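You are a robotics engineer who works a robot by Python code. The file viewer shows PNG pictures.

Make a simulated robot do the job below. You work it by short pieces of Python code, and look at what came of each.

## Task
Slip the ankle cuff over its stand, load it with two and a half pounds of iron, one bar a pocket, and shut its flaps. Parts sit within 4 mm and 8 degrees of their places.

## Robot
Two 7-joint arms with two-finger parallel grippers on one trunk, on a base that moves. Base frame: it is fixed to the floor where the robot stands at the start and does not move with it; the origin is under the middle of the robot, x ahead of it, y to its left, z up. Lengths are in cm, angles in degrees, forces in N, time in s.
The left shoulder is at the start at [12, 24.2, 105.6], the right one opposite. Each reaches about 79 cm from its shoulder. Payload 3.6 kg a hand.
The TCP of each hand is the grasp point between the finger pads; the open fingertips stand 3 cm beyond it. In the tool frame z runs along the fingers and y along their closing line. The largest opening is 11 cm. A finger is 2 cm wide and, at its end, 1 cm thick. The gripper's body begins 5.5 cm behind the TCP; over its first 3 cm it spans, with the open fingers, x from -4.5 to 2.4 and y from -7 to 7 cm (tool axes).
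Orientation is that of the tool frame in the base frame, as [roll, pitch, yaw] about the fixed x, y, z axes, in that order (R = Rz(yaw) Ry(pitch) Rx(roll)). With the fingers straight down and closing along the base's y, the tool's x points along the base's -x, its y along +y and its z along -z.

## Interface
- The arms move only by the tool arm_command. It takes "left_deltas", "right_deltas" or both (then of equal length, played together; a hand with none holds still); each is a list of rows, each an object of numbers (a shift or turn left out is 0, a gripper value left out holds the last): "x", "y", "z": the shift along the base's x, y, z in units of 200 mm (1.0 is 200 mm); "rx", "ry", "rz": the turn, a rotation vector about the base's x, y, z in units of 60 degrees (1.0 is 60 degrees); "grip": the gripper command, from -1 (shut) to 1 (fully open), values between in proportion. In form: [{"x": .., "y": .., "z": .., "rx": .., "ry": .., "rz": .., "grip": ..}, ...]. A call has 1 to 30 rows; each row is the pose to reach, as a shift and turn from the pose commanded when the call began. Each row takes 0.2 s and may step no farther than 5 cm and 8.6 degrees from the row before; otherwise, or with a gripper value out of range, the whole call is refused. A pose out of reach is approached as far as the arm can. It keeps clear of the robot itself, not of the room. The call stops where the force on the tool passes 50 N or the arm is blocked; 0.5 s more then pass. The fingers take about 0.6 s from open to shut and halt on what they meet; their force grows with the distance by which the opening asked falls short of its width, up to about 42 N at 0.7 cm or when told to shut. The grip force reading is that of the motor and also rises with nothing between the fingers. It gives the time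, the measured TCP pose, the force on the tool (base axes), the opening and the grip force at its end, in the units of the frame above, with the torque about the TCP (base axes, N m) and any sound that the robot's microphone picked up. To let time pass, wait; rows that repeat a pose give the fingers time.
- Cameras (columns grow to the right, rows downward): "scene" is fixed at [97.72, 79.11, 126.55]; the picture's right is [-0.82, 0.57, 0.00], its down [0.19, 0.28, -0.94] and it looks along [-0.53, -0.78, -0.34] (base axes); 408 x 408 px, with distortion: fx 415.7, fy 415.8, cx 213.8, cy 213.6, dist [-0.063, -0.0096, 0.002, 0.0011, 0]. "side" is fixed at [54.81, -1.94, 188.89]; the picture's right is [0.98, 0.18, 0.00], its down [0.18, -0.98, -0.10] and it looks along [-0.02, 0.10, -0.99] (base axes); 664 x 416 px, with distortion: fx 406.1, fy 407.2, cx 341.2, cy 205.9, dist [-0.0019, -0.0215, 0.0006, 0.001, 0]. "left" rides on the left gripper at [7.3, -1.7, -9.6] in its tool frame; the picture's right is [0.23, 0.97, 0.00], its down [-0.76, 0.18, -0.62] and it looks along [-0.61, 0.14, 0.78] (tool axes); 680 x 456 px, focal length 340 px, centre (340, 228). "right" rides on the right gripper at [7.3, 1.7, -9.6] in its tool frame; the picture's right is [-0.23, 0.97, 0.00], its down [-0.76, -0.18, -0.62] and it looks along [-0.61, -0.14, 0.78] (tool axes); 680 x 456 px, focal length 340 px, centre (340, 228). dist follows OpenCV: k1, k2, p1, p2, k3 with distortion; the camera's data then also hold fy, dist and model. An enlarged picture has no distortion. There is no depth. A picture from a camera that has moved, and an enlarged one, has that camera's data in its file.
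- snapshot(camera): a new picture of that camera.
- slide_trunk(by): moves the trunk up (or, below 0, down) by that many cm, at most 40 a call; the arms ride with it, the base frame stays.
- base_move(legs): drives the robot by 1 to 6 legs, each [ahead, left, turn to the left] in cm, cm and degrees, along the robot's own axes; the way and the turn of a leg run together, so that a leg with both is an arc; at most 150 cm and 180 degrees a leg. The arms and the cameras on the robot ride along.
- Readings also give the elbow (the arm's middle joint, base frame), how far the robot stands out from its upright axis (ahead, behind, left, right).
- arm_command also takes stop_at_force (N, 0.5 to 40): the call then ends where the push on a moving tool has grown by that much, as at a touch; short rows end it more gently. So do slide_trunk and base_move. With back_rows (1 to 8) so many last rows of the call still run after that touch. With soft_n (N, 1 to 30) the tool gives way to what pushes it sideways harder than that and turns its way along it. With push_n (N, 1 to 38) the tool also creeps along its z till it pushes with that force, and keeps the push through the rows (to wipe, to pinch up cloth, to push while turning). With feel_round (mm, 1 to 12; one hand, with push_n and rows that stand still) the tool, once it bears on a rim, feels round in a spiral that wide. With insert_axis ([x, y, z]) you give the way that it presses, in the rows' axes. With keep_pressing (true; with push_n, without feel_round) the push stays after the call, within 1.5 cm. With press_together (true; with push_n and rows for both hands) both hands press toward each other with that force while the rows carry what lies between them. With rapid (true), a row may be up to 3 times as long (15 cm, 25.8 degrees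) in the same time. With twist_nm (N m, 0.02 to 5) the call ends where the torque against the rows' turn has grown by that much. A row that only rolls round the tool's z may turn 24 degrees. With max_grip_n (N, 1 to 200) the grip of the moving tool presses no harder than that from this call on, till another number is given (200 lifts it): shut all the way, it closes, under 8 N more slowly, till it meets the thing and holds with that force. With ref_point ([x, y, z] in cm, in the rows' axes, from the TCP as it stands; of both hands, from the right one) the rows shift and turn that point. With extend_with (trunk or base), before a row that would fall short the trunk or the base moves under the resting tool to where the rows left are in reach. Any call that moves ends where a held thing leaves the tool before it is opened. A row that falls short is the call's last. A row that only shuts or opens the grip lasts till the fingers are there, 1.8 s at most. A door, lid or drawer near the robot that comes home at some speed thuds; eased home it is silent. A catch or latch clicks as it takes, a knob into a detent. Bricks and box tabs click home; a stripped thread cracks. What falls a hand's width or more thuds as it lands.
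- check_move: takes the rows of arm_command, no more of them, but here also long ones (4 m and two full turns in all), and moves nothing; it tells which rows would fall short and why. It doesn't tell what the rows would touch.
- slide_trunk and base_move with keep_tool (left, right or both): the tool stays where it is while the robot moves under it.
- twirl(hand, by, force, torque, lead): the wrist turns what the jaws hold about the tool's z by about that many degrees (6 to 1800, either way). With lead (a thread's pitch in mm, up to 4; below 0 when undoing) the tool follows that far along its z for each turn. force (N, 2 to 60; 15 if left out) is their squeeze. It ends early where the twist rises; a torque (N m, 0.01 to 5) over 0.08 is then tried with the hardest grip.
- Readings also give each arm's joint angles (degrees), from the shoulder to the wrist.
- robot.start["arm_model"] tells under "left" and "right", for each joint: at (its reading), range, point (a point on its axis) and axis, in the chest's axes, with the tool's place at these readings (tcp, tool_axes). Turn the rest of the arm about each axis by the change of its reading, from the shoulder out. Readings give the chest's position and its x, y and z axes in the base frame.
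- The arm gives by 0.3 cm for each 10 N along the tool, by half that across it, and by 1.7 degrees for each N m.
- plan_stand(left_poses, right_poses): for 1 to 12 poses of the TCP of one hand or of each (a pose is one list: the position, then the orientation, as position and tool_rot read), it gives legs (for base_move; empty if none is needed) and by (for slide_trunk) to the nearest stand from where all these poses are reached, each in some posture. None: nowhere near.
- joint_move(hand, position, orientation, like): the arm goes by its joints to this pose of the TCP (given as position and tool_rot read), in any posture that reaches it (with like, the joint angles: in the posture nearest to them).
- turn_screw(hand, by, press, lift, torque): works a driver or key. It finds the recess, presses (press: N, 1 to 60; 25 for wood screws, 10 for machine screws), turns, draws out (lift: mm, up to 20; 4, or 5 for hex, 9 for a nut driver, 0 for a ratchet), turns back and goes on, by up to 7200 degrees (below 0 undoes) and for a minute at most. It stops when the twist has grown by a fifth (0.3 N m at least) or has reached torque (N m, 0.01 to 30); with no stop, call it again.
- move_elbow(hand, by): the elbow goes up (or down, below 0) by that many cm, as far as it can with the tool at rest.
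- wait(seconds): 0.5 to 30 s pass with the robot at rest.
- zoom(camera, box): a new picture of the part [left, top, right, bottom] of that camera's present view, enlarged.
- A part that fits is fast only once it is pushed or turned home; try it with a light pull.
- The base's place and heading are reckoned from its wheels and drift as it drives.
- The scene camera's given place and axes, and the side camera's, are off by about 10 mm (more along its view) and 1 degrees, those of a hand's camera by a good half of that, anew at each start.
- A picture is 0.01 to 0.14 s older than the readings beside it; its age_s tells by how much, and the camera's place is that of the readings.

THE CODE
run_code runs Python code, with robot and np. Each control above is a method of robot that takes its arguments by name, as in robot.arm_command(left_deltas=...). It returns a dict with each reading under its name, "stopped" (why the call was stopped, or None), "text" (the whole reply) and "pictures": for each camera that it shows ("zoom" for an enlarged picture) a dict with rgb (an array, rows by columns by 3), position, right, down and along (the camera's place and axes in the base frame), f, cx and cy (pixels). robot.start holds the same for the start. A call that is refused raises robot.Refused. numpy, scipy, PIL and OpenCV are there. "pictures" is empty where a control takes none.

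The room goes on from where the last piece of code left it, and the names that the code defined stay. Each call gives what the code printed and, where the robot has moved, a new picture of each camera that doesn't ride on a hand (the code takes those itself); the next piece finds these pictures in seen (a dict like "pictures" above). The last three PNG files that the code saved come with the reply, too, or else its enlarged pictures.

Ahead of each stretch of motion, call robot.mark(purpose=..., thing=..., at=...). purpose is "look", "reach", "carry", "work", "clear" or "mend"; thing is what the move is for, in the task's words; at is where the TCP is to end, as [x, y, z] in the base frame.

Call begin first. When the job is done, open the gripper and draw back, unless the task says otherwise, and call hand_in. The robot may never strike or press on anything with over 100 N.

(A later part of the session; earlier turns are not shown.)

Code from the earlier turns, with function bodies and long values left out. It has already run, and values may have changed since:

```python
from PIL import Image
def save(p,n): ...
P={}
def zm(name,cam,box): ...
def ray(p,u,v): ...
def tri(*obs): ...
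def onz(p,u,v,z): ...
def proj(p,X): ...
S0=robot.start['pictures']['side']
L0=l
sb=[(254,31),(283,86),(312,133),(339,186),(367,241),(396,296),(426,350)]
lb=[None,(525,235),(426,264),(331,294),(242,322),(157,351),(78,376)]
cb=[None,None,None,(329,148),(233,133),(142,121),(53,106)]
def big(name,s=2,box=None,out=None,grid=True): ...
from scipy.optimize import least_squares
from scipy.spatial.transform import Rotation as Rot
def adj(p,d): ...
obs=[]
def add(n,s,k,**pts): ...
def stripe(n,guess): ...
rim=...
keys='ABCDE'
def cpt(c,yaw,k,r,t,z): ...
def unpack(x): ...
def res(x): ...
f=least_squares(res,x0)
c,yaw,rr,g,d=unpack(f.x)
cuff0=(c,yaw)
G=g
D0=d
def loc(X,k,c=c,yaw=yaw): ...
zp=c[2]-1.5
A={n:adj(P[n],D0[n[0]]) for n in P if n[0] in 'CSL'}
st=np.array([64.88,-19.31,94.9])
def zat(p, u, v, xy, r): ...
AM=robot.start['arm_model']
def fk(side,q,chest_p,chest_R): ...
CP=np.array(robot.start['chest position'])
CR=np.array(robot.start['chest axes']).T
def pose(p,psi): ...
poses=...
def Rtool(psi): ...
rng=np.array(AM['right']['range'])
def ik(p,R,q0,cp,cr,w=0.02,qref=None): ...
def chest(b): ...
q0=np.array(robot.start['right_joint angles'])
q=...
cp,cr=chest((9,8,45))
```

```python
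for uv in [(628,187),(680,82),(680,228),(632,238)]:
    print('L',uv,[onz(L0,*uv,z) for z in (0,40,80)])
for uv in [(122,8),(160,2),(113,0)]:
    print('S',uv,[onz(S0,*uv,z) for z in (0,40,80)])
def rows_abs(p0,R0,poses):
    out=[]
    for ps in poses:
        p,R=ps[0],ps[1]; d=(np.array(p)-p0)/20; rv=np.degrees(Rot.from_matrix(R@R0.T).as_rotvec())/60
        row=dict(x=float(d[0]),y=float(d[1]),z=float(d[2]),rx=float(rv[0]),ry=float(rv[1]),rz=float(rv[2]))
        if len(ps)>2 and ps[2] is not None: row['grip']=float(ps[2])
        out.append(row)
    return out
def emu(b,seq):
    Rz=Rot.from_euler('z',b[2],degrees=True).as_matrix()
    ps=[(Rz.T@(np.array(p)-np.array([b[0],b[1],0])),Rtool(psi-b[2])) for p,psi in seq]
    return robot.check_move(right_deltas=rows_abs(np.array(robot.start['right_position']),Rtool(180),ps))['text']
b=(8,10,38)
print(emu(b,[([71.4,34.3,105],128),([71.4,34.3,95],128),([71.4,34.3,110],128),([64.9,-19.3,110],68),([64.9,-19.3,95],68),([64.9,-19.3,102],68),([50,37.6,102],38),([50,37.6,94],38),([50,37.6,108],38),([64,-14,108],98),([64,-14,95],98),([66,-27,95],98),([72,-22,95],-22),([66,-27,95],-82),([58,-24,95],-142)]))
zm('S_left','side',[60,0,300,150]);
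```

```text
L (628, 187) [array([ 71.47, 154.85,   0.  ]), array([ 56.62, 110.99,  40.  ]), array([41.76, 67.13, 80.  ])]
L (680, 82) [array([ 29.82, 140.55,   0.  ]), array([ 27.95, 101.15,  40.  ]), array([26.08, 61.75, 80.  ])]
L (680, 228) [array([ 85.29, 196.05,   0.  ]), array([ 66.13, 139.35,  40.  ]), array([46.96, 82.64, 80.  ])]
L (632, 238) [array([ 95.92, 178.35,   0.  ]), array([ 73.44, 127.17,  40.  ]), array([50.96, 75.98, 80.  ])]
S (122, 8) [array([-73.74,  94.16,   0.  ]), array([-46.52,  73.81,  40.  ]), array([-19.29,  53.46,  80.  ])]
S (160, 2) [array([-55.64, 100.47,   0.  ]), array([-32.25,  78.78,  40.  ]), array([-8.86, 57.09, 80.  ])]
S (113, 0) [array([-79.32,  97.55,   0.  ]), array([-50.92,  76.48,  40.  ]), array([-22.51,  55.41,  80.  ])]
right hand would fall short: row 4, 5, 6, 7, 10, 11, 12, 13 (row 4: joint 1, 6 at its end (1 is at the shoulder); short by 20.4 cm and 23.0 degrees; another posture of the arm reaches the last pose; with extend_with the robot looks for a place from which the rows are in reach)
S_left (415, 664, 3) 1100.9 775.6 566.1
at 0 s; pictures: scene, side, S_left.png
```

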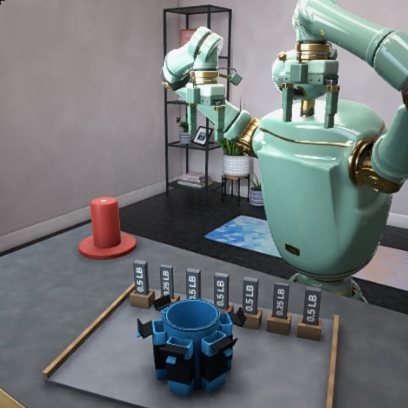

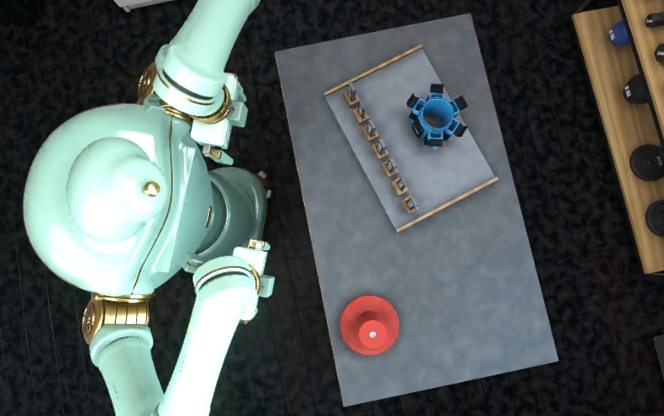

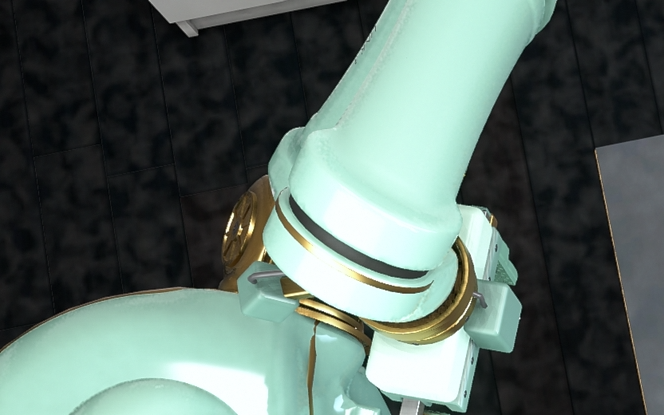

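```python
seq=[([71.4,34.3,105],128),([71.4,34.3,95],128),([71.4,34.3,110],128),([64.9,-19.3,110],68),([64.9,-19.3,95],68),([64.9,-19.3,102],68),([50,37.6,102],38),([50,37.6,94],38),([50,37.6,108],38),([64,-14,108],98),([64,-14,95],98),([66,-27,95],98),([72,-22,95],-22),([66,-27,95],-82),([58,-24,95],-142)]
for dz in (0,8,15):
  for b in [(8,10,38),(8,14,30),(6,16,22),(6,18,15),(9,8,25)]:
    print(dz,b,emu(b,[([p[0],p[1],p[2]-dz],a) for p,a in seq])[:150])
```

```text
0 (8, 10, 38) right hand would fall short: row 4, 5, 6, 7, 10, 11, 12, 13 (row 4: joint 1, 6 at its end (1 is at the shoulder); short by 20.4 cm and 23.0 degrees; a
0 (8, 14, 30) right hand would fall short: row 4, 5, 6, 7, 10, 11, 12, 13, 14, 15 (row 4: joint 1, 6 at its end (1 is at the shoulder); short by 15.4 cm and 17.0 de
0 (6, 16, 22) right hand would fall short: row 1, 3, 4, 5, 13, 14, 15 (row 1: the arm is stretched; short by 0.5 cm and 1.0 degrees; another posture of the arm reac
0 (6, 18, 15) right hand would fall short: row 1, 2, 3, 4, 13 (row 1: the arm is stretched; short by 2.8 cm and 6.0 degrees; another posture of the arm reaches the 
0 (9, 8, 25) right hand would fall short: row 1, 2, 3, 4, 5, 13, 14, 15 (row 1: the arm is stretched; short by 2.6 cm and 6.0 degrees; another posture of the arm r
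8 (8, 10, 38) right hand would fall short: row 13, 14, 15 (row 13: joint 7 at its end (1 is at the shoulder); short by 5.5 cm and 173.0 degrees; another posture of 
8 (8, 14, 30) right hand would fall short: row 13, 14, 15 (row 13: joint 7 at its end (1 is at the shoulder); short by 5.7 cm and 176.0 degrees; another posture of 
8 (6, 16, 22) right hand would fall short: row 13, 14, 15 (row 13: joint 7 at its end (1 is at the shoulder); short by 6.0 cm and 185.0 degrees; another posture of 
8 (6, 18, 15) right hand would fall short: row 1, 3, 13, 14, 15 (row 1: the arm is stretched; short by 0.7 cm and 1.0 degrees; another posture of the arm reaches th
8 (9, 8, 25) right hand would fall short: row 1, 3, 13, 14, 15 (row 1: the arm is stretched; short by 0.3 cm and 1.0 degrees; another posture of the arm reaches th
15 (8, 10, 38) right hand would fall short: row 13, 14, 15 (row 13: joint 7 at its end (1 is at the shoulder); short by 5.4 cm and 167.0 degrees; another posture of 
15 (8, 14, 30) right hand would fall short: row 13, 14, 15 (row 13: joint 7 at its end (1 is at the shoulder); short by 5.5 cm and 171.0 degrees; another posture of 
15 (6, 16, 22) right hand would fall short: row 13, 14, 15 (row 13: joint 7 at its end (1 is at the shoulder); short by 5.8 cm and 178.0 degrees; another posture of 
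15 (6, 18, 15) right hand would fall short: row 13, 14, 15 (row 13: joint 3, 7 at its end (1 is at the shoulder); short by 5.7 cm and 176.0 degrees; another posture 
15 (9, 8, 25) right hand would fall short: row 13, 14, 15 (row 13: joint 7 at its end (1 is at the shoulder); short by 5.2 cm and 161.0 degrees; another posture of
at 0 s; pictures: scene, side
```

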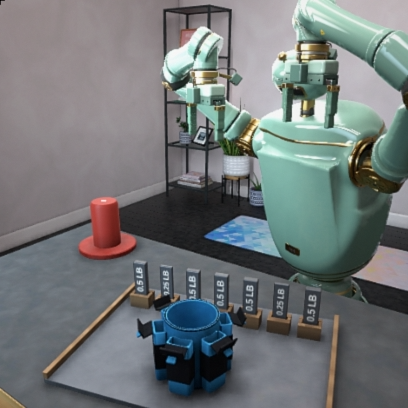

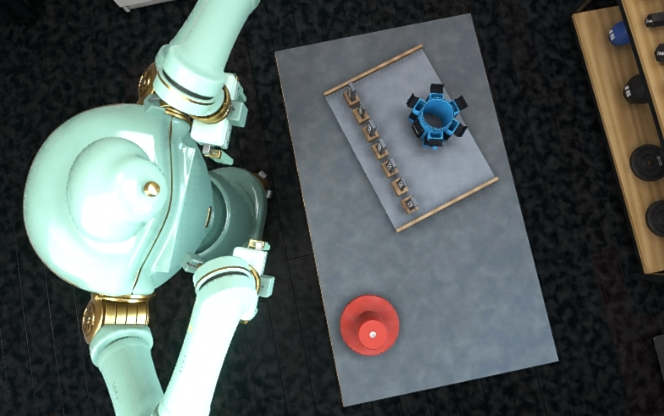

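```python
robot.mark(purpose='reach',thing='ankle cuff',at=[71.4,34.3,95.2])
r=robot.slide_trunk(by=12); print(r['text']); LAST=r
CP=np.array(r['chest position']); CR=np.array(r['chest axes']).T
def rows_psi(p0,psi0,seq):
    return [dict(x=(p[0]-p0[0])/20,y=(p[1]-p0[1])/20,z=(p[2]-p0[2])/20,rz=(a-psi0)/60) for p,a in seq]
def emu(b,seq):
    Rz=Rot.from_euler('z',b[2],degrees=True).as_matrix()
    ps=[([float(v) for v in Rz.T@(np.array(p)-np.array([b[0],b[1],0]))],psi-b[2]) for p,psi in seq]
    return robot.check_move(right_deltas=rows_psi(LAST['right_position'],180,ps))['text']
for b in [(8,10,38),(8,14,30),(10,10,40),(10,12,35),(9,10,45),(11,12,30)]:
    print(b,emu(b,seq)[:150])
```

```text
clock: 2.0
left_position: [31.24, 15.88, 130.52]
left_tool_rot: [-179.5, -0.1, -179.9]
left_contact_force: [0.0, -0.1, 0.5]
left_torque: [0.02, 0.03, 0.0]
left_opening: 11.02
left_gripper_force: 0.1
left_joint angles: [147.4, 39.0, -84.0, 107.2, -95.1, 141.4, -155.1]
left_elbow: [24.35, 41.49, 137.63]
right_position: [39.99, -10.35, 124.93]
right_tool_rot: [179.9, -0.2, -179.8]
right_contact_force: [0.2, -0.4, -0.5]
right_torque: [-0.02, 0.0, 0.0]
right_opening: 10.98
right_gripper_force: 0.2
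right_joint angles: [140.8, 28.3, -94.0, 97.9, -94.7, 125.2, -152.0]
right_elbow: [29.02, -36.14, 137.24]
trunk travel left (down, up): [-29.5, 46.8]
robot x, y, heading: [0.15, 0.02, -0.1]
stands out: [45.5, 27.0, 48.0, 42.7]
chest position: [5.61, 0.01, 118.16]
chest axes: [[0.9881, 0.0, -0.1536], [0.0, 1.0, -0.0001], [0.1536, 0.0001, 0.9881]]
(8, 10, 38) every row is in reach
(8, 14, 30) every row is in reach
(10, 10, 40) every row is in reach
(10, 12, 35) every row is in reach
(9, 10, 45) every row is in reach
(11, 12, 30) every row is in reach
at 2 s; pictures: scene, side
```

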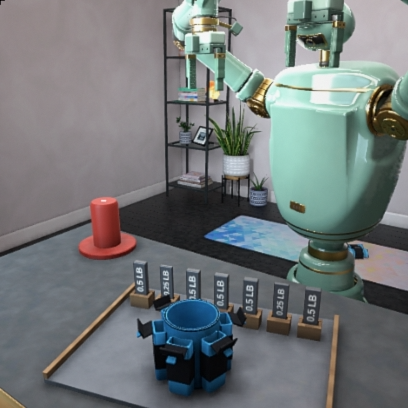

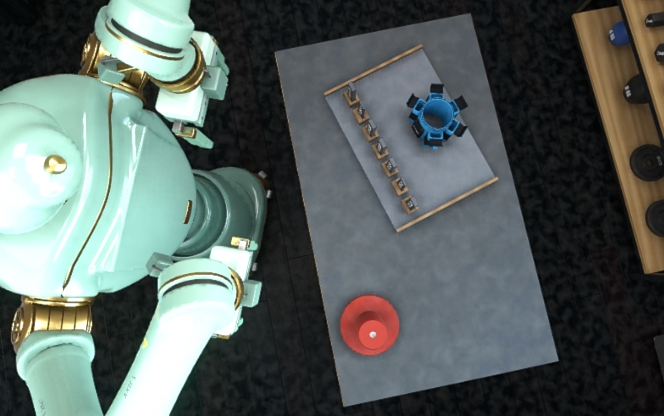

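```python
n=np.array([.929,.371,0])
for uv in [(300,108),(300,72),(300,51),(300,34)]:
    o,d=ray(L0,*uv); print(uv,[ (u,round((o+d*(u-o@n)/(d@n))[2],1)) for u in (40,42.7,45,48)])
l1=robot.snapshot(camera='left')['pictures']['left']; save(l1,'z2.png'); print(l1['position'])
```

```text
(300, 108) [(40, np.float64(89.2)), (42.7, np.float64(80.8)), (45, np.float64(73.7)), (48, np.float64(64.4))]
(300, 72) [(40, np.float64(72.5)), (42.7, np.float64(60.5)), (45, np.float64(50.4)), (48, np.float64(37.1))]
(300, 51) [(40, np.float64(56.2)), (42.7, np.float64(40.8)), (45, np.float64(27.6)), (48, np.float64(10.5))]
(300, 34) [(40, np.float64(35.6)), (42.7, np.float64(15.8)), (45, np.float64(-1.1)), (48, np.float64(-23.1))]
[ 23.86  14.18 140.04]
at 2 s; pictures: z2.png
```

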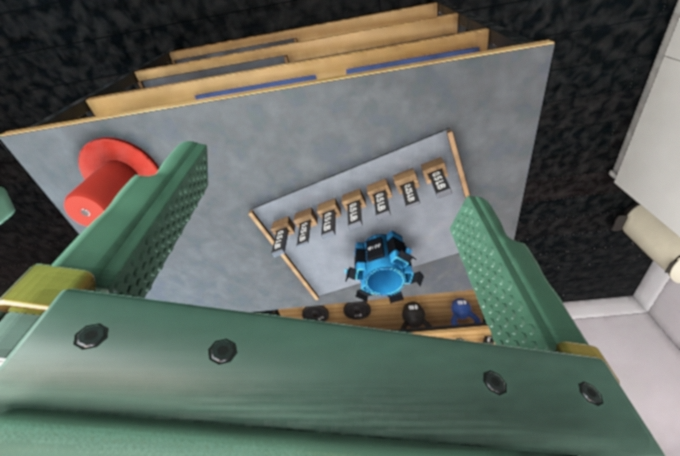

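```python
r=robot.base_move(legs=[[12.6,8.4,40]]); print(r['text']); LAST=r
l2=robot.snapshot(camera='left')['pictures']['left']; save(l2,'z2.png')
r2=robot.snapshot(camera='right')['pictures']['right']; save(r2,'z3.png')
```

```text
clock: 4.4
left_position: [22.39, 43.97, 130.56]
left_tool_rot: [-180.0, -0.2, -139.8]
left_contact_force: [0.4, -0.6, 0.0]
left_torque: [-0.02, 0.0, 0.04]
left_opening: 11.02
left_gripper_force: 0.0
left_joint angles: [147.6, 38.7, -84.4, 107.0, -95.3, 141.7, -155.5]
left_elbow: [1.09, 59.71, 138.06]
right_position: [45.97, 29.49, 125.06]
right_tool_rot: [179.9, -0.1, -139.9]
right_contact_force: [-0.2, -0.2, -0.6]
right_torque: [-0.02, 0.01, 0.0]
right_opening: 10.98
right_gripper_force: 0.0
right_joint angles: [140.9, 28.4, -94.0, 98.0, -94.7, 125.2, -152.1]
right_elbow: [54.33, 2.53, 137.12]
trunk travel left (down, up): [-29.5, 46.8]
robot x, y, heading: [8.73, 11.88, 39.8]
stands out: [45.4, 30.9, 47.7, 42.8]
chest position: [12.95, 15.52, 118.11]
chest axes: [[0.7564, 0.6361, -0.1523], [-0.6436, 0.7654, 0.0005], [0.1169, 0.0976, 0.9883]]
at 4 s; pictures: scene, side, z2.png, z3.png
```

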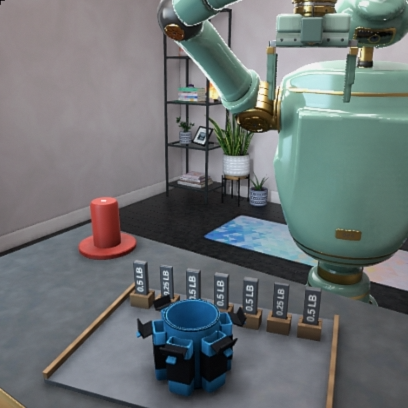

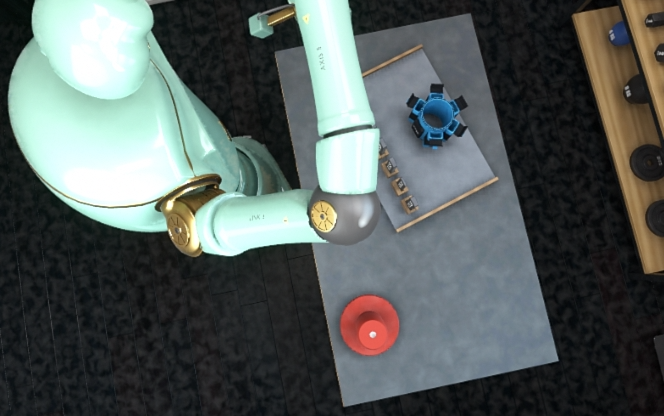

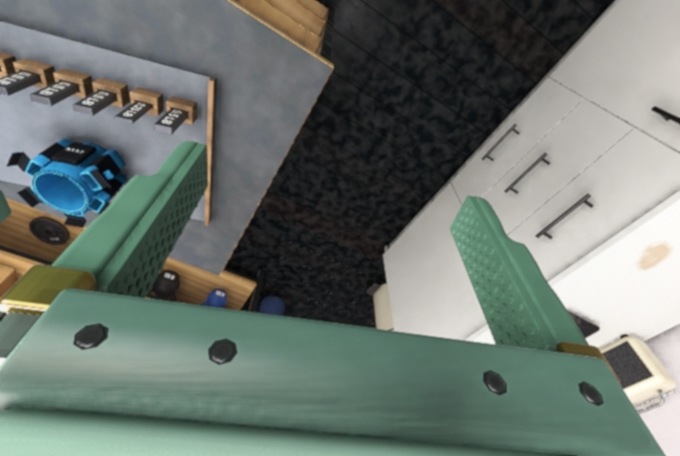

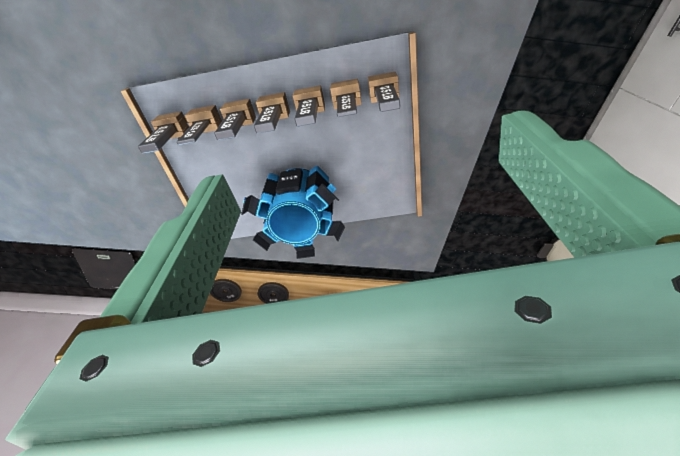

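```python
def Rof(rot): return Rot.from_euler('xyz',rot,degrees=True).as_matrix()
def zm(name,cam,box,s=None):
    r=robot.zoom(camera=cam,box=[int(round(b)) for b in box]); p=r['pictures']['zoom']; P[name]=p
    p['tcp']=np.array(LAST['right_position']); p['R']=Rof(LAST['right_tool_rot']); p['cam']=cam
    save(p,name+'.png')
    if s: big(name,s,out=name+'.png')
    print(name,p['rgb'].shape,round(p['f']),p['cx'],p['cy']); return p
p=zm('R1_cuff','right',[232,160,362,262],1.5)
print(p['R'].T@(p['position']-p['tcp']),p['R'].T@p['right'],p['R'].T@p['down'],p['R'].T@p['along'])
zm('R1_barsA','right',[130,80,290,170],1.5); zm('R1_barsB','right',[270,55,410,145],1.5);
```

```text
R1_cuff (456, 680, 3) 1522 532.2 304.0
[ 7.19  1.71 -9.6 ] [-0.23  0.97  0.  ] [-0.76 -0.18 -0.62] [-0.61 -0.14  0.78]
R1_barsA (456, 680, 3) 1447 892.5 665.8
R1_barsB (456, 680, 3) 1653 340.0 849.7
at 4 s; pictures: R1_cuff.png, R1_barsA.png, R1_barsB.png
```

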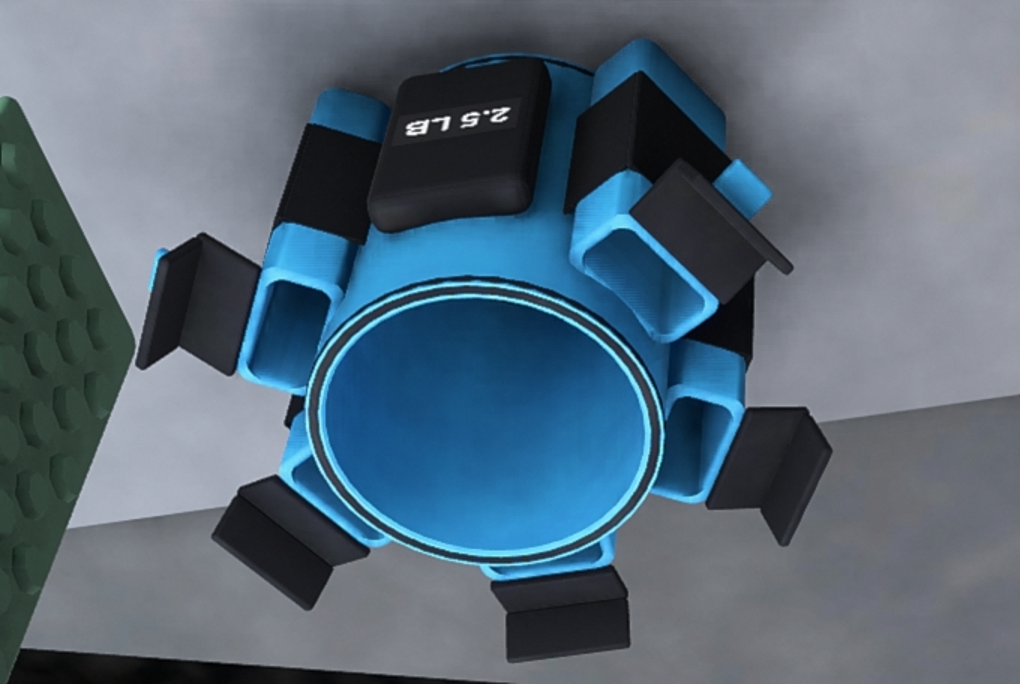

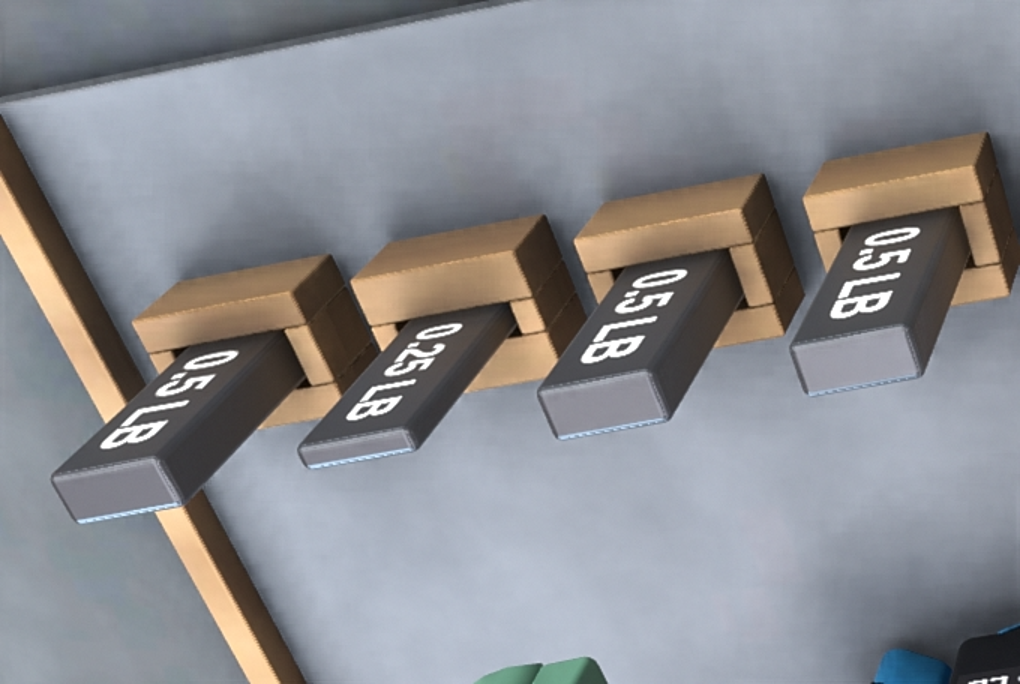

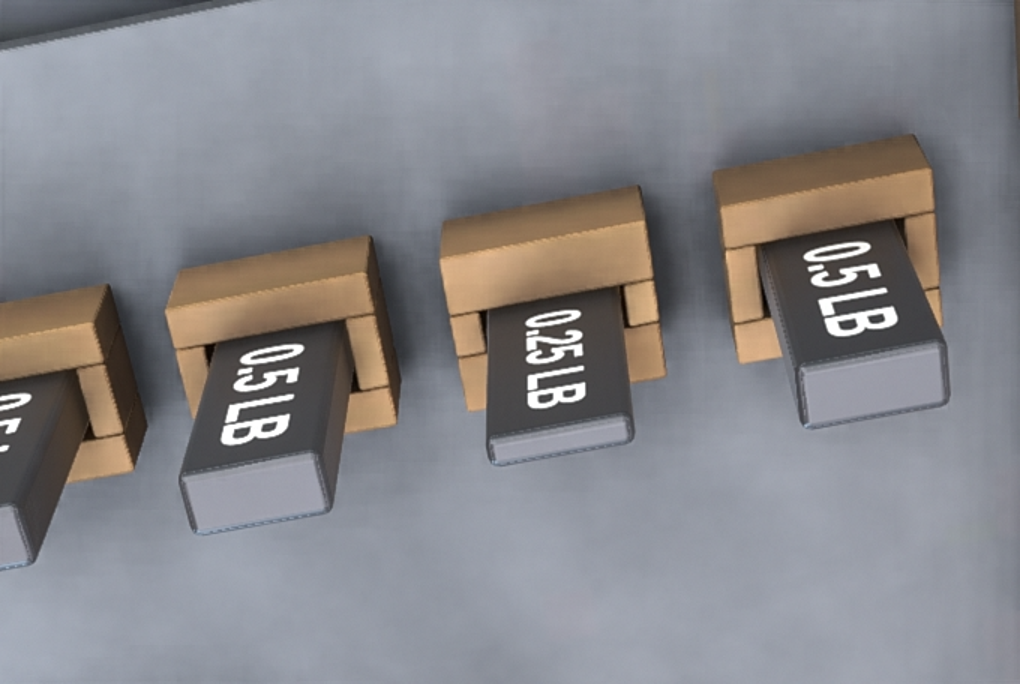

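```python
def gv(w): return float(np.clip(w/11.0*2-1,-1,1))
PSI=[220.1]
def cur():
    p=np.array(LAST['right_position']); R=Rof(LAST['right_tool_rot'])
    a=np.degrees(np.arctan2(R[1,0],R[0,0])); a=PSI[0]+(a-PSI[0]+180)%360-180; PSI[0]=a
    return p,R,a
def mkrows(pts):
    # pts: list of (pos, psi, opening or None); the small tilt error is taken out on the way
    p0,R0,a0=cur(); rows=[]; n=len(pts)
    tilt=Rot.from_matrix(Rtool(a0)@R0.T).as_rotvec()
    for i,(p,a,w) in enumerate(pts):
        Rr=Rot.from_euler('z',a-a0,degrees=True)*Rot.from_rotvec(tilt*min(1,(i+1)/min(n,3)))
        rv=np.degrees(Rr.as_rotvec())/60; d=(np.array(p)-p0)/20
        row=dict(x=float(d[0]),y=float(d[1]),z=float(d[2]),rx=float(rv[0]),ry=float(rv[1]),rz=float(rv[2]))
        if w is not None: row['grip']=gv(w)
        rows.append(row)
    return rows
def path(wps,v=4.2,w=7.8,blend=3.0,acc=1.5):
    # wps: (pos, psi[, opening]); corners rounded; eased at both ends
    p0,_,a0=cur(); K=[np.r_[p0,a0]]+[np.r_[np.array(x[0],float),x[1]] for x in wps]
    sc=np.array([1,1,1,v/w]); L=lambda d: max(np.linalg.norm(d[:3]),abs(d[3])*v/w)
    pts=[K[0]]; seg=[0]
    for i in range(1,len(K)):
        if i<len(K)-1:
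            b1=min(blend,0.5*L(K[i]-K[i-1]))/max(L(K[i]-K[i-1]),1e-6); b2=min(blend,0.5*L(K[i+1]-K[i]))/max(L(K[i+1]-K[i]),1e-6)
            a=K[i]+(K[i-1]-K[i])*b1; e=K[i]+(K[i+1]-K[i])*b2
            for t in np.linspace(0,1,12): pts.append((1-t)**2*a+2*t*(1-t)*K[i]+t*t*e); seg.append(i-1 if t<.5 else i)
        else: pts.append(K[i]); seg.append(i-1)
    pts=np.array(pts); s=np.r_[0,np.cumsum([L(d) for d in np.diff(pts,axis=0)])]; S=s[-1]
    n=1
    while True:
        st=np.minimum(v,acc*np.minimum(np.arange(1,n+1),np.arange(n,0,-1)))
        if st.sum()>=S: break
        n+=1
    ss=np.cumsum(st)*S/st.sum(); out=[]
    for x in ss:
        q=[np.interp(x,s,pts[:,j]) for j in range(4)]; k=seg[min(np.searchsorted(s,x-1e-9),len(seg)-1)]
        out.append((np.array(q[:3]),q[3],wps[k][2] if len(wps[k])>2 else None))
    return out
def show(r):
    print('t',r['clock'],'stopped',r['stopped'],'pos',r['right_position'],'rot',r['right_tool_rot'],'F',r['right_contact_force'],'T',r['right_torque'],'open',r['right_opening'],'gF',r['right_gripper_force'],'q',r['right_joint angles'],'chest',r['chest position'])
    for ln in r['text'].split('\n'):
        if not ln.startswith(('left_','right_','clock','trunk','robot x','stands','chest')): print('  |',ln)
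def play(pts,check=True,**kw):
    global LAST
    rows=mkrows(pts)
    if check:
        t=robot.check_move(right_deltas=rows)['text']
        if 'every row is in reach' not in t: print('NOT MOVED:',t); raise RuntimeError('reach')
    LAST=robot.arm_command(right_deltas=rows,**kw); PSI[0]=pts[-1][1]; cur(); show(LAST); return LAST
def go(wps,v=4.2,w=7.8,blend=3.0,acc=1.5,**kw): return play(path(wps,v,w,blend,acc),**kw)
def snap(name,s=None):
    p=robot.snapshot(camera='right')['pictures']['right']; P[name]=p; p['tcp']=np.array(LAST['right_position']); p['R']=Rof(LAST['right_tool_rot']); p['cam']='right'; save(p,name+'.png'); return p
print('rim centre from here',onz(P['R1_cuff'],486/1.5,421/1.5,93.37))
robot.mark(purpose='reach',thing='ankle cuff',at=[71.4,34.3,95.2])
go([([71.4,34.3,102.5],128)])
snap('R2');
```

```text
rim centre from here [70.99 34.23 93.37]
t 8.2 stopped None pos [71.59, 34.34, 102.49] rot [-179.8, 0.0, 128.0] F [0.5, 0.5, 0.6] T [0.03, -0.01, 0.02] open 10.98 gF 0.1 q [109.4, 26.4, -104.2, 58.8, -110.1, 105.4, -90.5] chest [12.93, 15.56, 118.11]
  | right joints allow a turn about the tool's z of: [280.0, -80.0]
at 8 s; pictures: scene, side, R2.png
```

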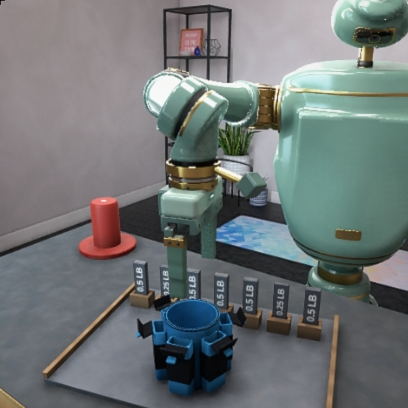

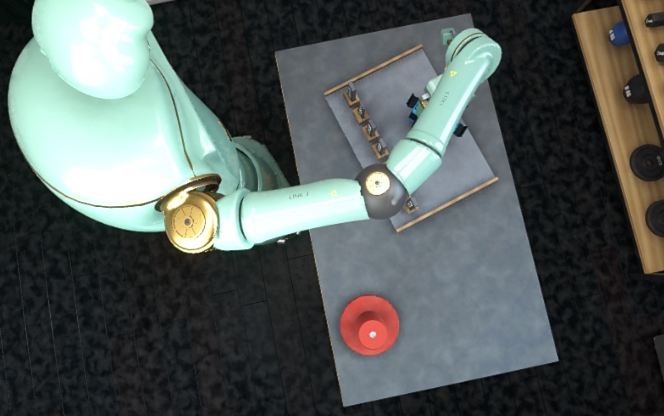

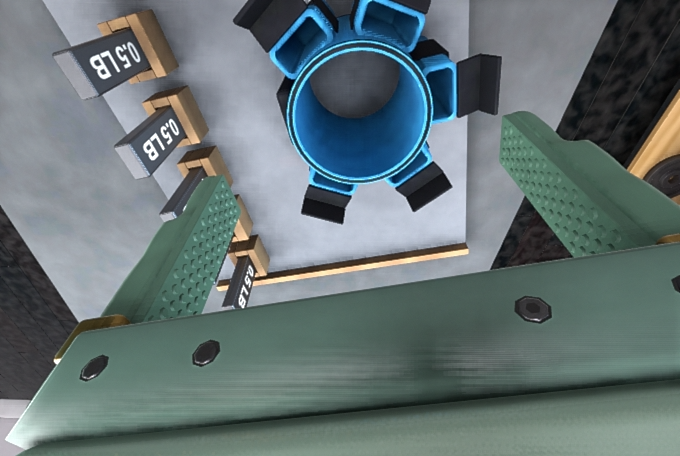

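```python
zm('R2_cuff','right',[200,0,560,241],1.5); zm('R2_bars','right',[20,0,320,201],1.5)
zm('C2_hand','scene',[150,215,235,300],2);
```

```text
R2_cuff (456, 680, 3) 643 264.4 430.7
R2_bars (456, 680, 3) 772 725.3 516.8
C2_hand (408, 408, 3) 1989 306.5 -6.8
at 8 s; pictures: R2_cuff.png, R2_bars.png, C2_hand.png
```

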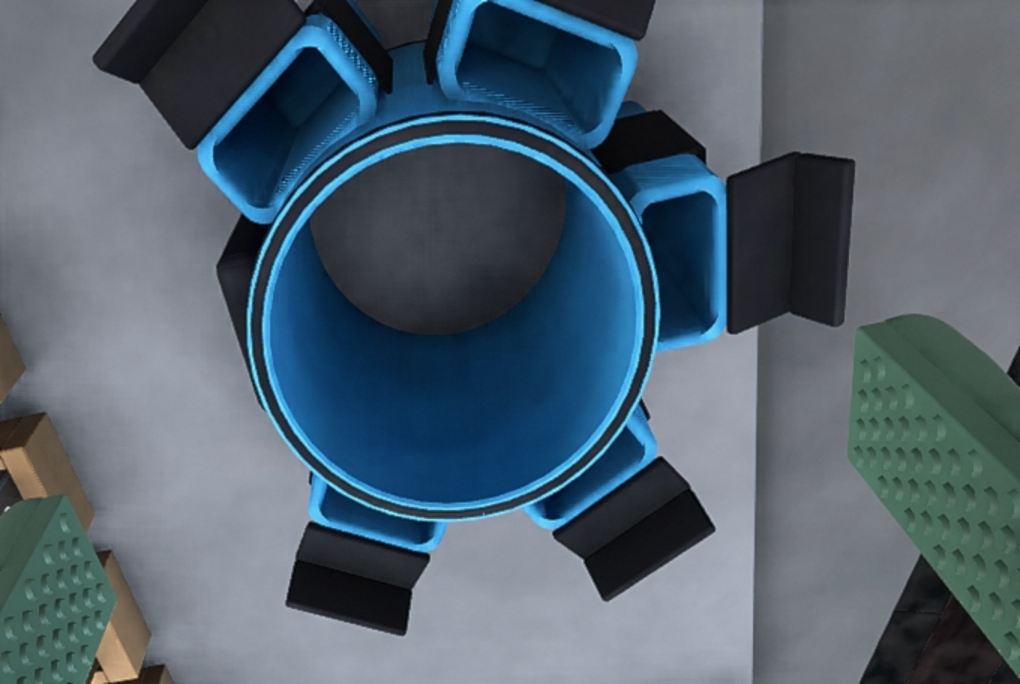

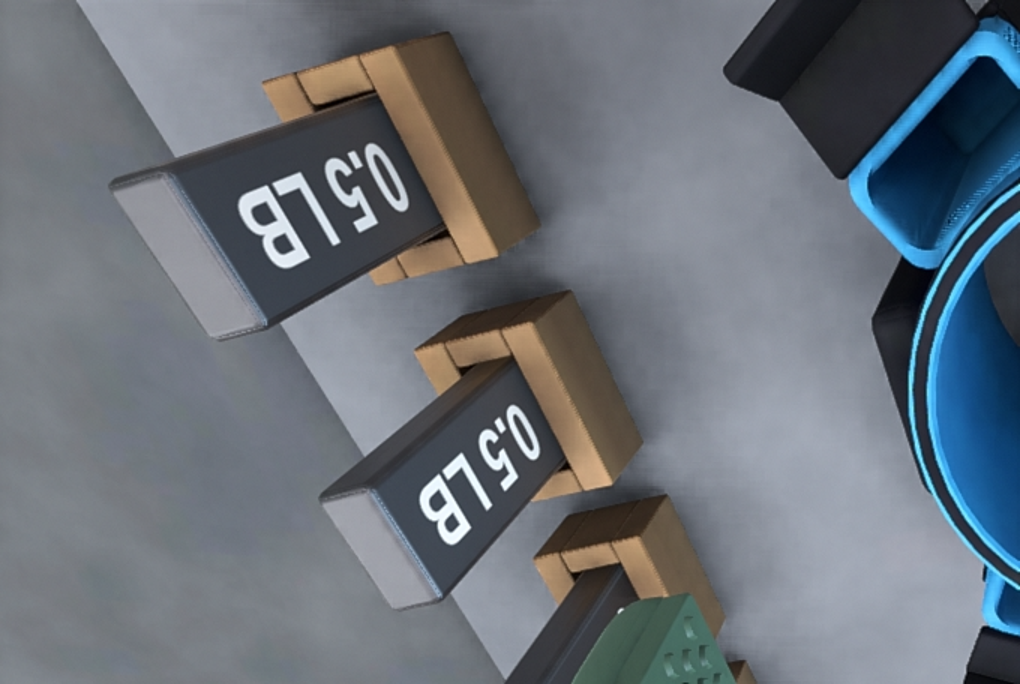

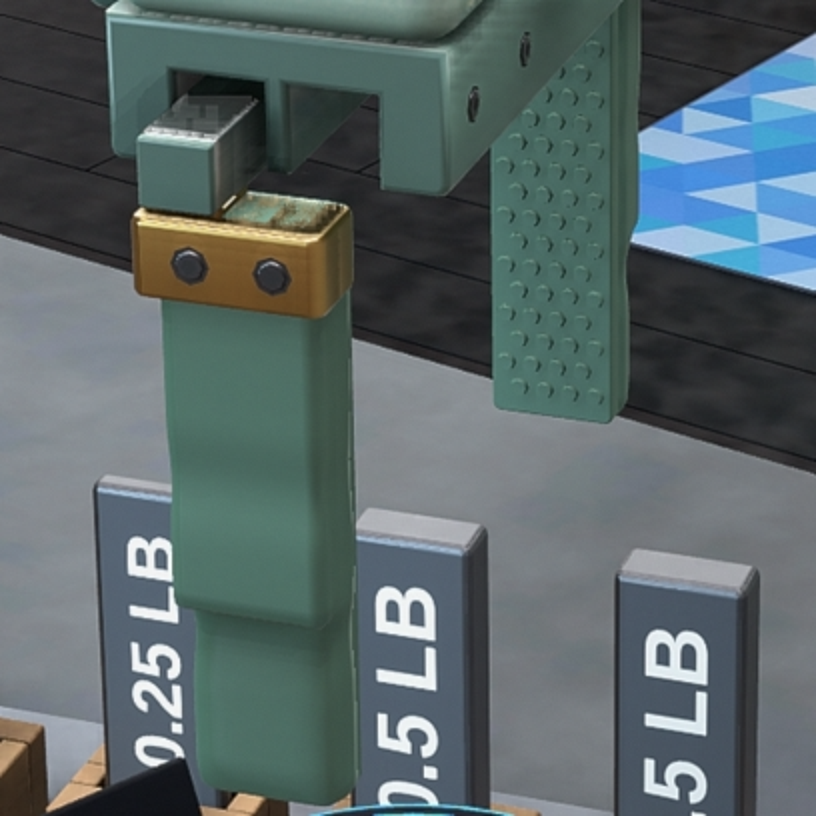

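```python
zm('R2_fl','right',[140,150,290,250],1.5); zm('R2_fr','right',[460,90,610,190],1.5);
```

```text
R2_fl (456, 680, 3) 1543 906.7 354.9
R2_fr (456, 680, 3) 1543 -544.0 626.9
at 8 s; pictures: R2_fl.png, R2_fr.png
```

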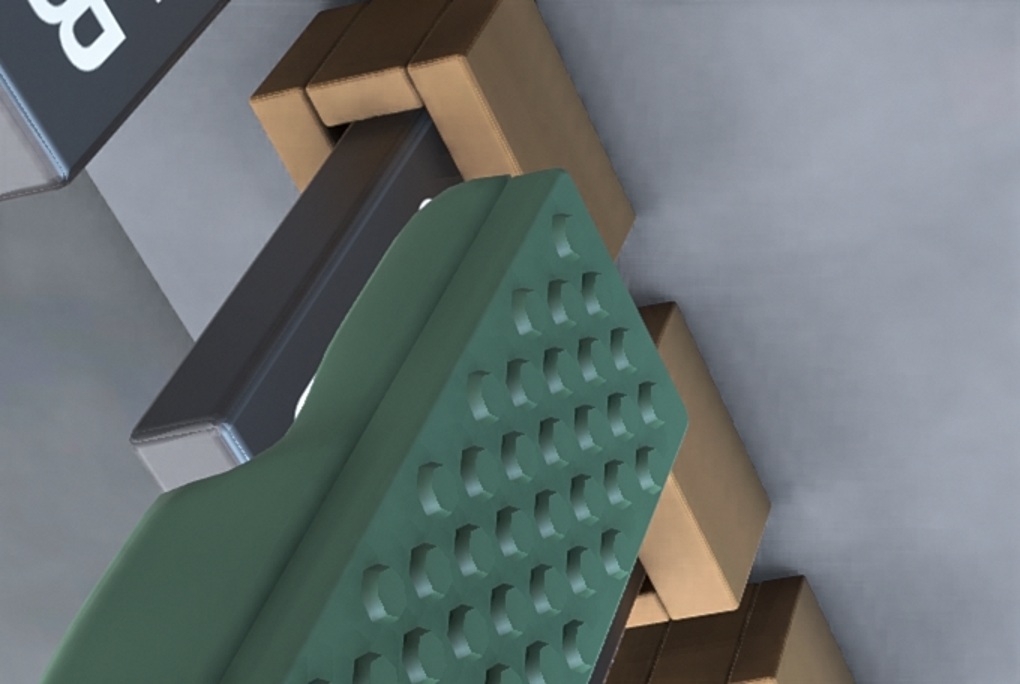

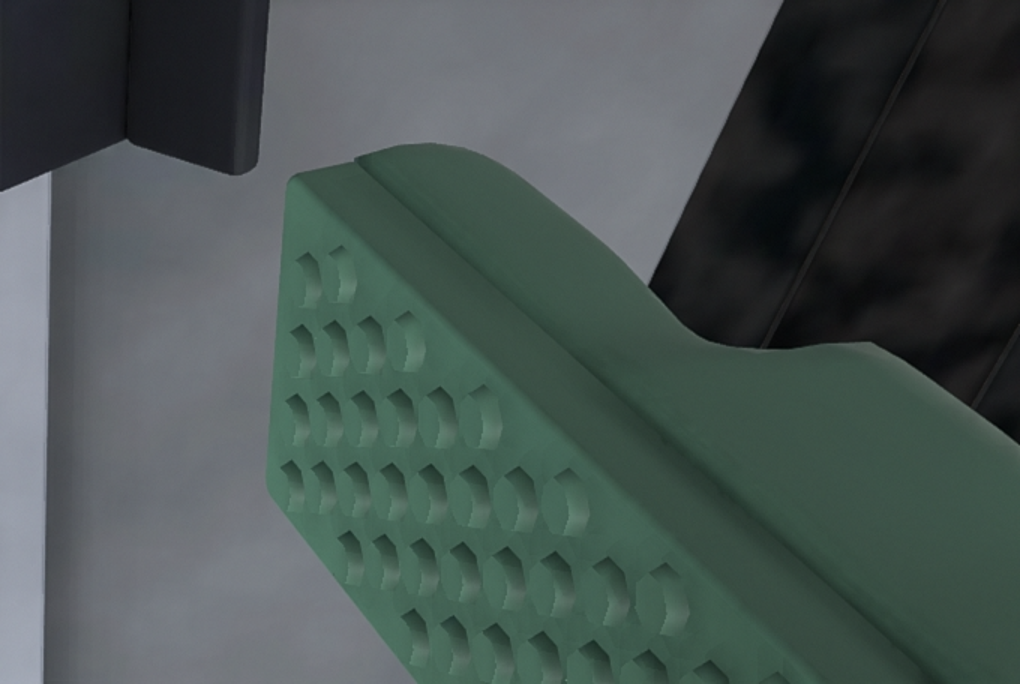

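```python
from scipy.ndimage import map_coordinates, gaussian_filter
add('R1_cuff',1.5,1,Ap=(630,211),Am=(722,303),Cp=(684,160),Cm=(792,269),Dp=(737,160),Dm=(772,195))
add('R1_cuff',1.5,0,Ap=(746,409),Am=(707,506),Bp=(797,413),Bm=(761,508),Cp=(829,451),Cm=(785,544))
add('R1_cuff',1.5,-1,Ap=(611,567),Am=(492,583),Cp=(628,645),Cm=(509,660),Bp=(626,598),Bm=(507,613))
add('R1_cuff',1.5,-2,Ap=(368,551),Am=(276,477),Cp=(307,608),Cm=(214,537),Bp=(333,567),Bm=(241,496))
add('R1_cuff',1.5,-3,Ap=(232,374),Am=(261,268),Cp=(140,367),Cm=(163,257),Bp=(180,345),Bm=(199,238))
add('R2_cuff',1.5,-1,Ap=(729,178),Am=(729,332),Bp=(795,155),Bm=(790,311),Cp=(849,160),Cm=(838,324))
add('R2_cuff',1.5,-2,Ap=(661,458),Am=(555,533),Bp=(690,489),Bm=(584,561),Cp=(714,527),Cm=(606,598))
add('R2_cuff',1.5,-3,Ap=(428,554),Am=(311,523),Cp=(404,632),Cm=(288,603),Bp=(411,588),Bm=(296,560))
add('R2_cuff',1.5,1,Ap=(192,148),Cp=(97,62),Bp=(139,83)); add('R2_cuff',1.5,0,Am=(640,38))
def us(uv,s): return (np.array(uv,float)+0.5)/s-0.5
rim['R1_cuff']=[us(x,1.5) for x in [(470,289),(313,412),(657,430),(500,558)]]
rim['R2_cuff']=[us(x,1.5) for x in [(460,124),(258,325),(650,310),(455,512)]]
bobs=[]
def addb(n,s,i,cs):  # corners: (near,6),(near,0),(far,0),(far,6)
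    for (a,b),uv in zip([(-1,1),(-1,-1),(1,-1),(1,1)],cs):
        if uv is not None: bobs.append((n,i,a,b,us(uv,s)))
addb('R1_barsA',1.5,6,[(51,478),(160,455),(184,505),(77,524)]); addb('R1_barsA',1.5,4,[(537,391),(652,369),(669,420),(557,440)]); addb('R1_barsA',1.5,3,[(790,345),(906,323),(921,377),(806,396)])
addb('R1_barsB',1.5,2,[(179,475),(320,450),(333,511),(193,535)]); addb('R1_barsB',1.5,0,[(795,364),(945,339),(950,403),(802,430)])
addb('R2_bars',1.5,3,[(214,341),(108,184),(167,168),(269,327)]); addb('R2_bars',1.5,4,[(393,611),(318,497),(373,486),(443,600)])
addb('C2_hand',2,3,[(632,550),(760,569),(745,597),(616,575)]); addb('C2_hand',2,4,[(369,510),(488,528),(470,555),None])
addb('C_b2',2,6,[(188,94),(322,114),(294,146),(158,121)])
addb('S_b2',1.5,6,[(546,451),(499,361),(537,342),(583,430)])
for i in (0,2,3,4): bobs.append(('S_bars',i,0,0,np.array(sb[i],float)))
fobs=[('R2_fl',1,-1,us((567,167),1.5)),('R2_fl',-1,-1,us((691,425),1.5)),('R2_fr',1,1,us((287,175),1.5)),('R2_fr',-1,1,us((266,496),1.5)),('C2_hand',-1,-1,us((494,408),2)),('C2_hand',1,-1,us((611,423),2))]
def hadj(p,d):
    R=p['R']; return adj(p,np.r_[R@d[:3],R@d[3:]])
def cam(n,d):
    p=P[n]; return hadj(p,d['H']) if p.get('cam')=='right' else adj(p,d[n[0]])
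BI=[0,2,3,4,6]
def unpack(x):
    u={};u['c']=x[:3];u['yaw']=x[3];u['rr']=x[4];u['g']={k:x[5+3*i:8+3*i] for i,k in enumerate(keys)}
    u['d']={k:x[20+6*i:26+6*i] for i,k in enumerate('CSLH')}
    u['bar']={k:x[44+3*i:47+3*i] for i,k in enumerate(BI)}; u['bz'],u['bw'],u['bt']=x[59:62]; u['fw'],u['fz'],u['fy']=x[62:65]; u['st']=x[65:68]; u['e']={'R1':x[68:74],'R2':x[74:80]}
    return u
def barpt(u,i,a,b):
    x,y,an=u['bar'][i]; an=np.radians(an); return np.array([x+a*u['bt']*np.cos(an)+b*u['bw']*np.sin(an),y+a*u['bt']*np.sin(an)-b*u['bw']*np.cos(an),u['bz']])
def res(x):
    u=unpack(x);o=[];d=u['d'];c=u['c'];CC={}
    def K(n):
        if n not in CC:
            q=cam(n,d); CC[n]=adj(q,u['e'][n[:2]]) if n[:2] in u['e'] else q
        return CC[n]
    for n,k,key,s,uv in obs:
        r,z,w=u['g'][key]; o+=list((proj(K(n),cpt(c,u['yaw'],k,r,s*w,z))[0]-uv)/1.5)
    for n,pts in rim.items():
        for a,b in pts: o.append((np.linalg.norm(onz(K(n),a,b,c[2])[:2]-c[:2])-u['rr'])/0.03)
    for n,i,a,b,uv in bobs: o+=list((proj(K(n),barpt(u,i,a,b))[0]-uv)/1.5)
    for n,a,b,uv in fobs:
        p=P[n]; o+=list((proj(cam(n,d),p['tcp']+p['R']@np.array([a*u['fw'],b*u['fy'],u['fz']]))[0]-uv)/2)
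    o+=list((proj(K('S_stand'),u['st'])[0]-(347,257))/1.5)+list((proj(K('C_stand'),u['st'])[0]-(185,59.5))/1.5)
    for k,s in zip('CSLH',(1,1,1,.4)): o+=list(d[k]/s)
    for e in u['e'].values(): o+=list(e/np.array([.07,.07,.07,.12,.12,.12]))
    o+=[(u['fw']-1)/.05,(u['fz']-3)/.1,(u['fy']-5.5)/.05]
    return np.array(o)
x0=np.r_[f.x[:38],np.zeros(6),50,37.6,37.5,56.5,29.4,37.5,59.6,25.1,37.5,62.9,20.8,37.5,69.5,12.4,37.5,92.3,1.3,.6,1,3,5.5,64.9,-19.3,94.9,np.zeros(12)]
f2=least_squares(res,x0,loss='soft_l1'); U=unpack(f2.x)
for k,v in U.items(): print(k,v)
print(np.sqrt(np.mean(f2.fun**2)), np.sort(np.abs(f2.fun))[-8:])
cov=np.linalg.inv(f2.jac.T@f2.jac); sd=np.sqrt(np.diag(cov)); print('sd c',sd[:4],'H',sd[38:44],'st',sd[65:68])
```

```text
c [72.38 34.47 93.38]
yaw 97.75814618436267
rr 3.870299284202063
g {'A': array([ 5.75, -1.44,  1.56]), 'B': array([ 7.14, -1.88,  1.54]), 'C': array([ 7.75, -0.79,  1.56]), 'D': array([ 8.03, -2.51,  0.58]), 'E': array([ 7.21, -2.1 ,  1.59])}
d {'C': array([ 1.97, -0.41,  0.45,  0.02,  0.68, -0.27]), 'S': array([ 0.1 ,  0.34, -0.6 ,  0.33, -0.06, -0.47]), 'L': array([ 0.35,  0.75, -0.08, -0.24, -0.49, -0.66]), 'H': array([-0.81, -0.73,  0.82,  0.17, -0.24, -0.32])}
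bar {0: array([50.71, 38.13, 37.52]), 2: array([57.19, 29.71, 37.24]), 3: array([60.03, 25.53, 38.22]), 4: array([63.68, 21.27, 39.84]), 6: array([70.27, 12.72, 37.38])}
bz 92.22751873732489
bw 1.2423601613392645
bt 0.5399463458087291
fw 0.9521238092840629
fz 2.9753224201597535
fy 5.3378237324586575
st [ 65.29 -18.83  95.22]
e {'R1': array([ 0.01,  0.12,  0.06, -0.02, -0.28,  0.01]), 'R2': array([ 0.01, -0.92, -0.15,  0.02, -0.03,  9.48])}
10.272894356658917 [41.9  43.76 44.12 46.33 49.88 59.31 65.79 79.01]
sd c [0.09 0.14 0.14 0.21] H [0.15 0.08 0.25 0.25 0.29 0.16] st [0.21 0.31 0.19]
at 8 s; pictures: none, as the robot has not moved
```

```python
def report(x):
    r=res(x); lab=[]
    for n,k,key,s,uv in obs: lab+=[(n,k,key,s)]*2
    for n,pts in rim.items(): lab+=[(n,'rim')]*len(pts)
    for n,i,a,b,uv in bobs: lab+=[(n,'bar',i,a,b)]*2
    for n,a,b,uv in fobs: lab+=[(n,'f',a,b)]*2
    lab+=[('rest',i) for i in range(len(r)-len(lab))]
    for l_,v in zip(lab,r):
        if abs(v)>3: print(l_,round(v,1),end='; ')
report(f2.x)
print(); p=P['R2_cuff']; print(p['R'].T@(p['position']-p['tcp']),p['R'].T@p['right'],p['R'].T@p['down'],p['R'].T@p['along'],p['position'],p['tcp'])
```

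```text
('R1_cuff', 1, 'C', 1) 3.9; ('R1_cuff', 1, 'C', 1) 8.3; ('R2_cuff', -1, 'A', 1) 11.9; ('R2_cuff', -1, 'A', 1) -3.4; ('R2_cuff', -1, 'B', 1) 12.8; ('R2_cuff', -1, 'B', -1) 6.0; ('R2_cuff', -1, 'C', 1) 13.8; ('R2_cuff', -1, 'C', 1) 5.6; ('R2_cuff', -1, 'C', -1) 9.0; ('R2_cuff', -2, 'A', 1) -9.5; ('R2_cuff', -2, 'A', -1) -17.5; ('R2_cuff', -2, 'A', -1) -4.5; ('R2_cuff', -2, 'B', 1) -13.4; ('R2_cuff', -2, 'B', -1) -18.7; ('R2_cuff', -2, 'B', -1) -3.2; ('R2_cuff', -2, 'C', 1) -14.4; ('R2_cuff', -2, 'C', 1) 4.5; ('R2_cuff', -2, 'C', -1) -21.2; ('R2_cuff', -3, 'A', 1) -19.1; ('R2_cuff', -3, 'A', 1) -11.3; ('R2_cuff', -3, 'A', -1) -22.4; ('R2_cuff', -3, 'A', -1) -21.5; ('R2_cuff', -3, 'C', 1) -25.0; ('R2_cuff', -3, 'C', 1) -11.4; ('R2_cuff', -3, 'C', -1) -28.0; ('R2_cuff', -3, 'C', -1) -20.6; ('R2_cuff', -3, 'B', 1) -22.9; ('R2_cuff', -3, 'B', 1) -11.7; ('R2_cuff', -3, 'B', -1) -24.2; ('R2_cuff', -3, 'B', -1) -21.3; ('R2_cuff', 1, 'A', 1) -49.9; ('R2_cuff', 1, 'C', 1) -65.8; ('R2_cuff', 1, 'B', 1) -59.3; ('R2_cuff', 0, 'A', -1) 23.0; ('R2_cuff', 0, 'A', -1) -15.2; ('C_f2', 'rim') -4.6; ('C_f2', 'rim') -5.5; ('R2_cuff', 'rim') -32.7; ('R2_cuff', 'rim') -10.2; ('R2_cuff', 'rim') -3.1; ('R2_cuff', 'rim') 22.3; ('R1_barsA', 'bar', 3, -1, 1) 3.3; ('R1_barsA', 'bar', 3, -1, 1) -6.8; ('R1_barsA', 'bar', 3, -1, -1) 5.1; ('R1_barsA', 'bar', 3, -1, -1) -7.2; ('R1_barsA', 'bar', 3, 1, -1) 5.9; ('R1_barsA', 'bar', 3, 1, -1) -8.2; ('R1_barsA', 'bar', 3, 1, 1) 4.3; ('R1_barsA', 'bar', 3, 1, 1) -6.7; ('R2_bars', 'bar', 3, -1, 1) 3.8; ('R2_bars', 'bar', 3, -1, 1) 39.2; ('R2_bars', 'bar', 3, -1, -1) 13.7; ('R2_bars', 'bar', 3, -1, -1) 41.2; ('R2_bars', 'bar', 3, 1, -1) 17.0; ('R2_bars', 'bar', 3, 1, -1) 46.3; ('R2_bars', 'bar', 3, 1, 1) 6.6; ('R2_bars', 'bar', 3, 1, 1) 43.8; ('R2_bars',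 'bar', 4, -1, 1) -4.3; ('R2_bars', 'bar', 4, -1, 1) 38.7; ('R2_bars', 'bar', 4, -1, -1) 41.2; ('R2_bars', 'bar', 4, 1, -1) 44.1; ('R2_bars', 'bar', 4, 1, 1) -3.5; ('R2_bars', 'bar', 4, 1, 1) 41.9; ('C2_hand', 'bar', 3, -1, 1) 7.6; ('C2_hand', 'bar', 3, -1, -1) 7.5; ('C2_hand', 'bar', 3, 1, -1) 7.6; ('C2_hand', 'bar', 3, 1, 1) 7.5; ('S_bars', 'bar', 3, 0, 0) -3.4; ('rest', 35) -13.1; ('rest', 39) 79.0; ('rest', 42) -3.2; 
[ 7.36  1.48 -9.74] [-0.23  0.97  0.  ] [-0.76 -0.18 -0.62] [-0.61 -0.14  0.78] [ 68.25  41.07 112.22] [ 71.59  34.34 102.49]
at 8 s; pictures: none, as the robot has not moved
```

```python
from PIL import ImageDraw
def overlay(p,lines,out,s=1.5,pts=()):
    im=Image.fromarray(p['rgb']).resize((int(p['rgb'].shape[1]*s),int(p['rgb'].shape[0]*s)),Image.BICUBIC); dr=ImageDraw.Draw(im)
    for L in lines:
        uv=(proj(p,np.array(L))+.5)*s-.5; dr.line([tuple(x) for x in uv],fill=(255,255,0),width=1)
    for X in pts:
        u,v=(proj(p,np.array(X))[0]+.5)*s-.5; dr.ellipse([u-2,v-2,u+2,v+2],fill=(255,0,0))
    im.save(out)
def circ(c,r,z=0): return [np.array([c[0]+r*np.cos(a),c[1]+r*np.sin(a),c[2]+z]) for a in np.linspace(0,2*np.pi,60)]
def cufflines(c,yaw,g,ks=(-3,-2,-1,0,1)):
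    L=[circ(c,3.86)]
    for k in ks:
        L.append([cpt(c,yaw,k,g[key][0],s*g[key][2],g[key][1]) for key,s in [('A',1),('B',1),('C',1),('C',-1),('B',-1),('A',-1),('A',1)]])
    return L
overlay(P['R2'],cufflines(cuff0[0],cuff0[1],G),'z1.png',pts=[[59.64,25.08,92.39],[62.9,20.81,92.37],[56.5,29.4,92.3],[69.55,12.43,92.37]]+[P['R2']['tcp']+P['R2']['R']@np.array([a,b*5.5,3]) for a in(1,-1) for b in (1,-1)])
overlay(P['R2_cuff'],cufflines(cuff0[0],cuff0[1],G),'z2.png')
```

```text
at 8 s; pictures: z1.png, z2.png
```

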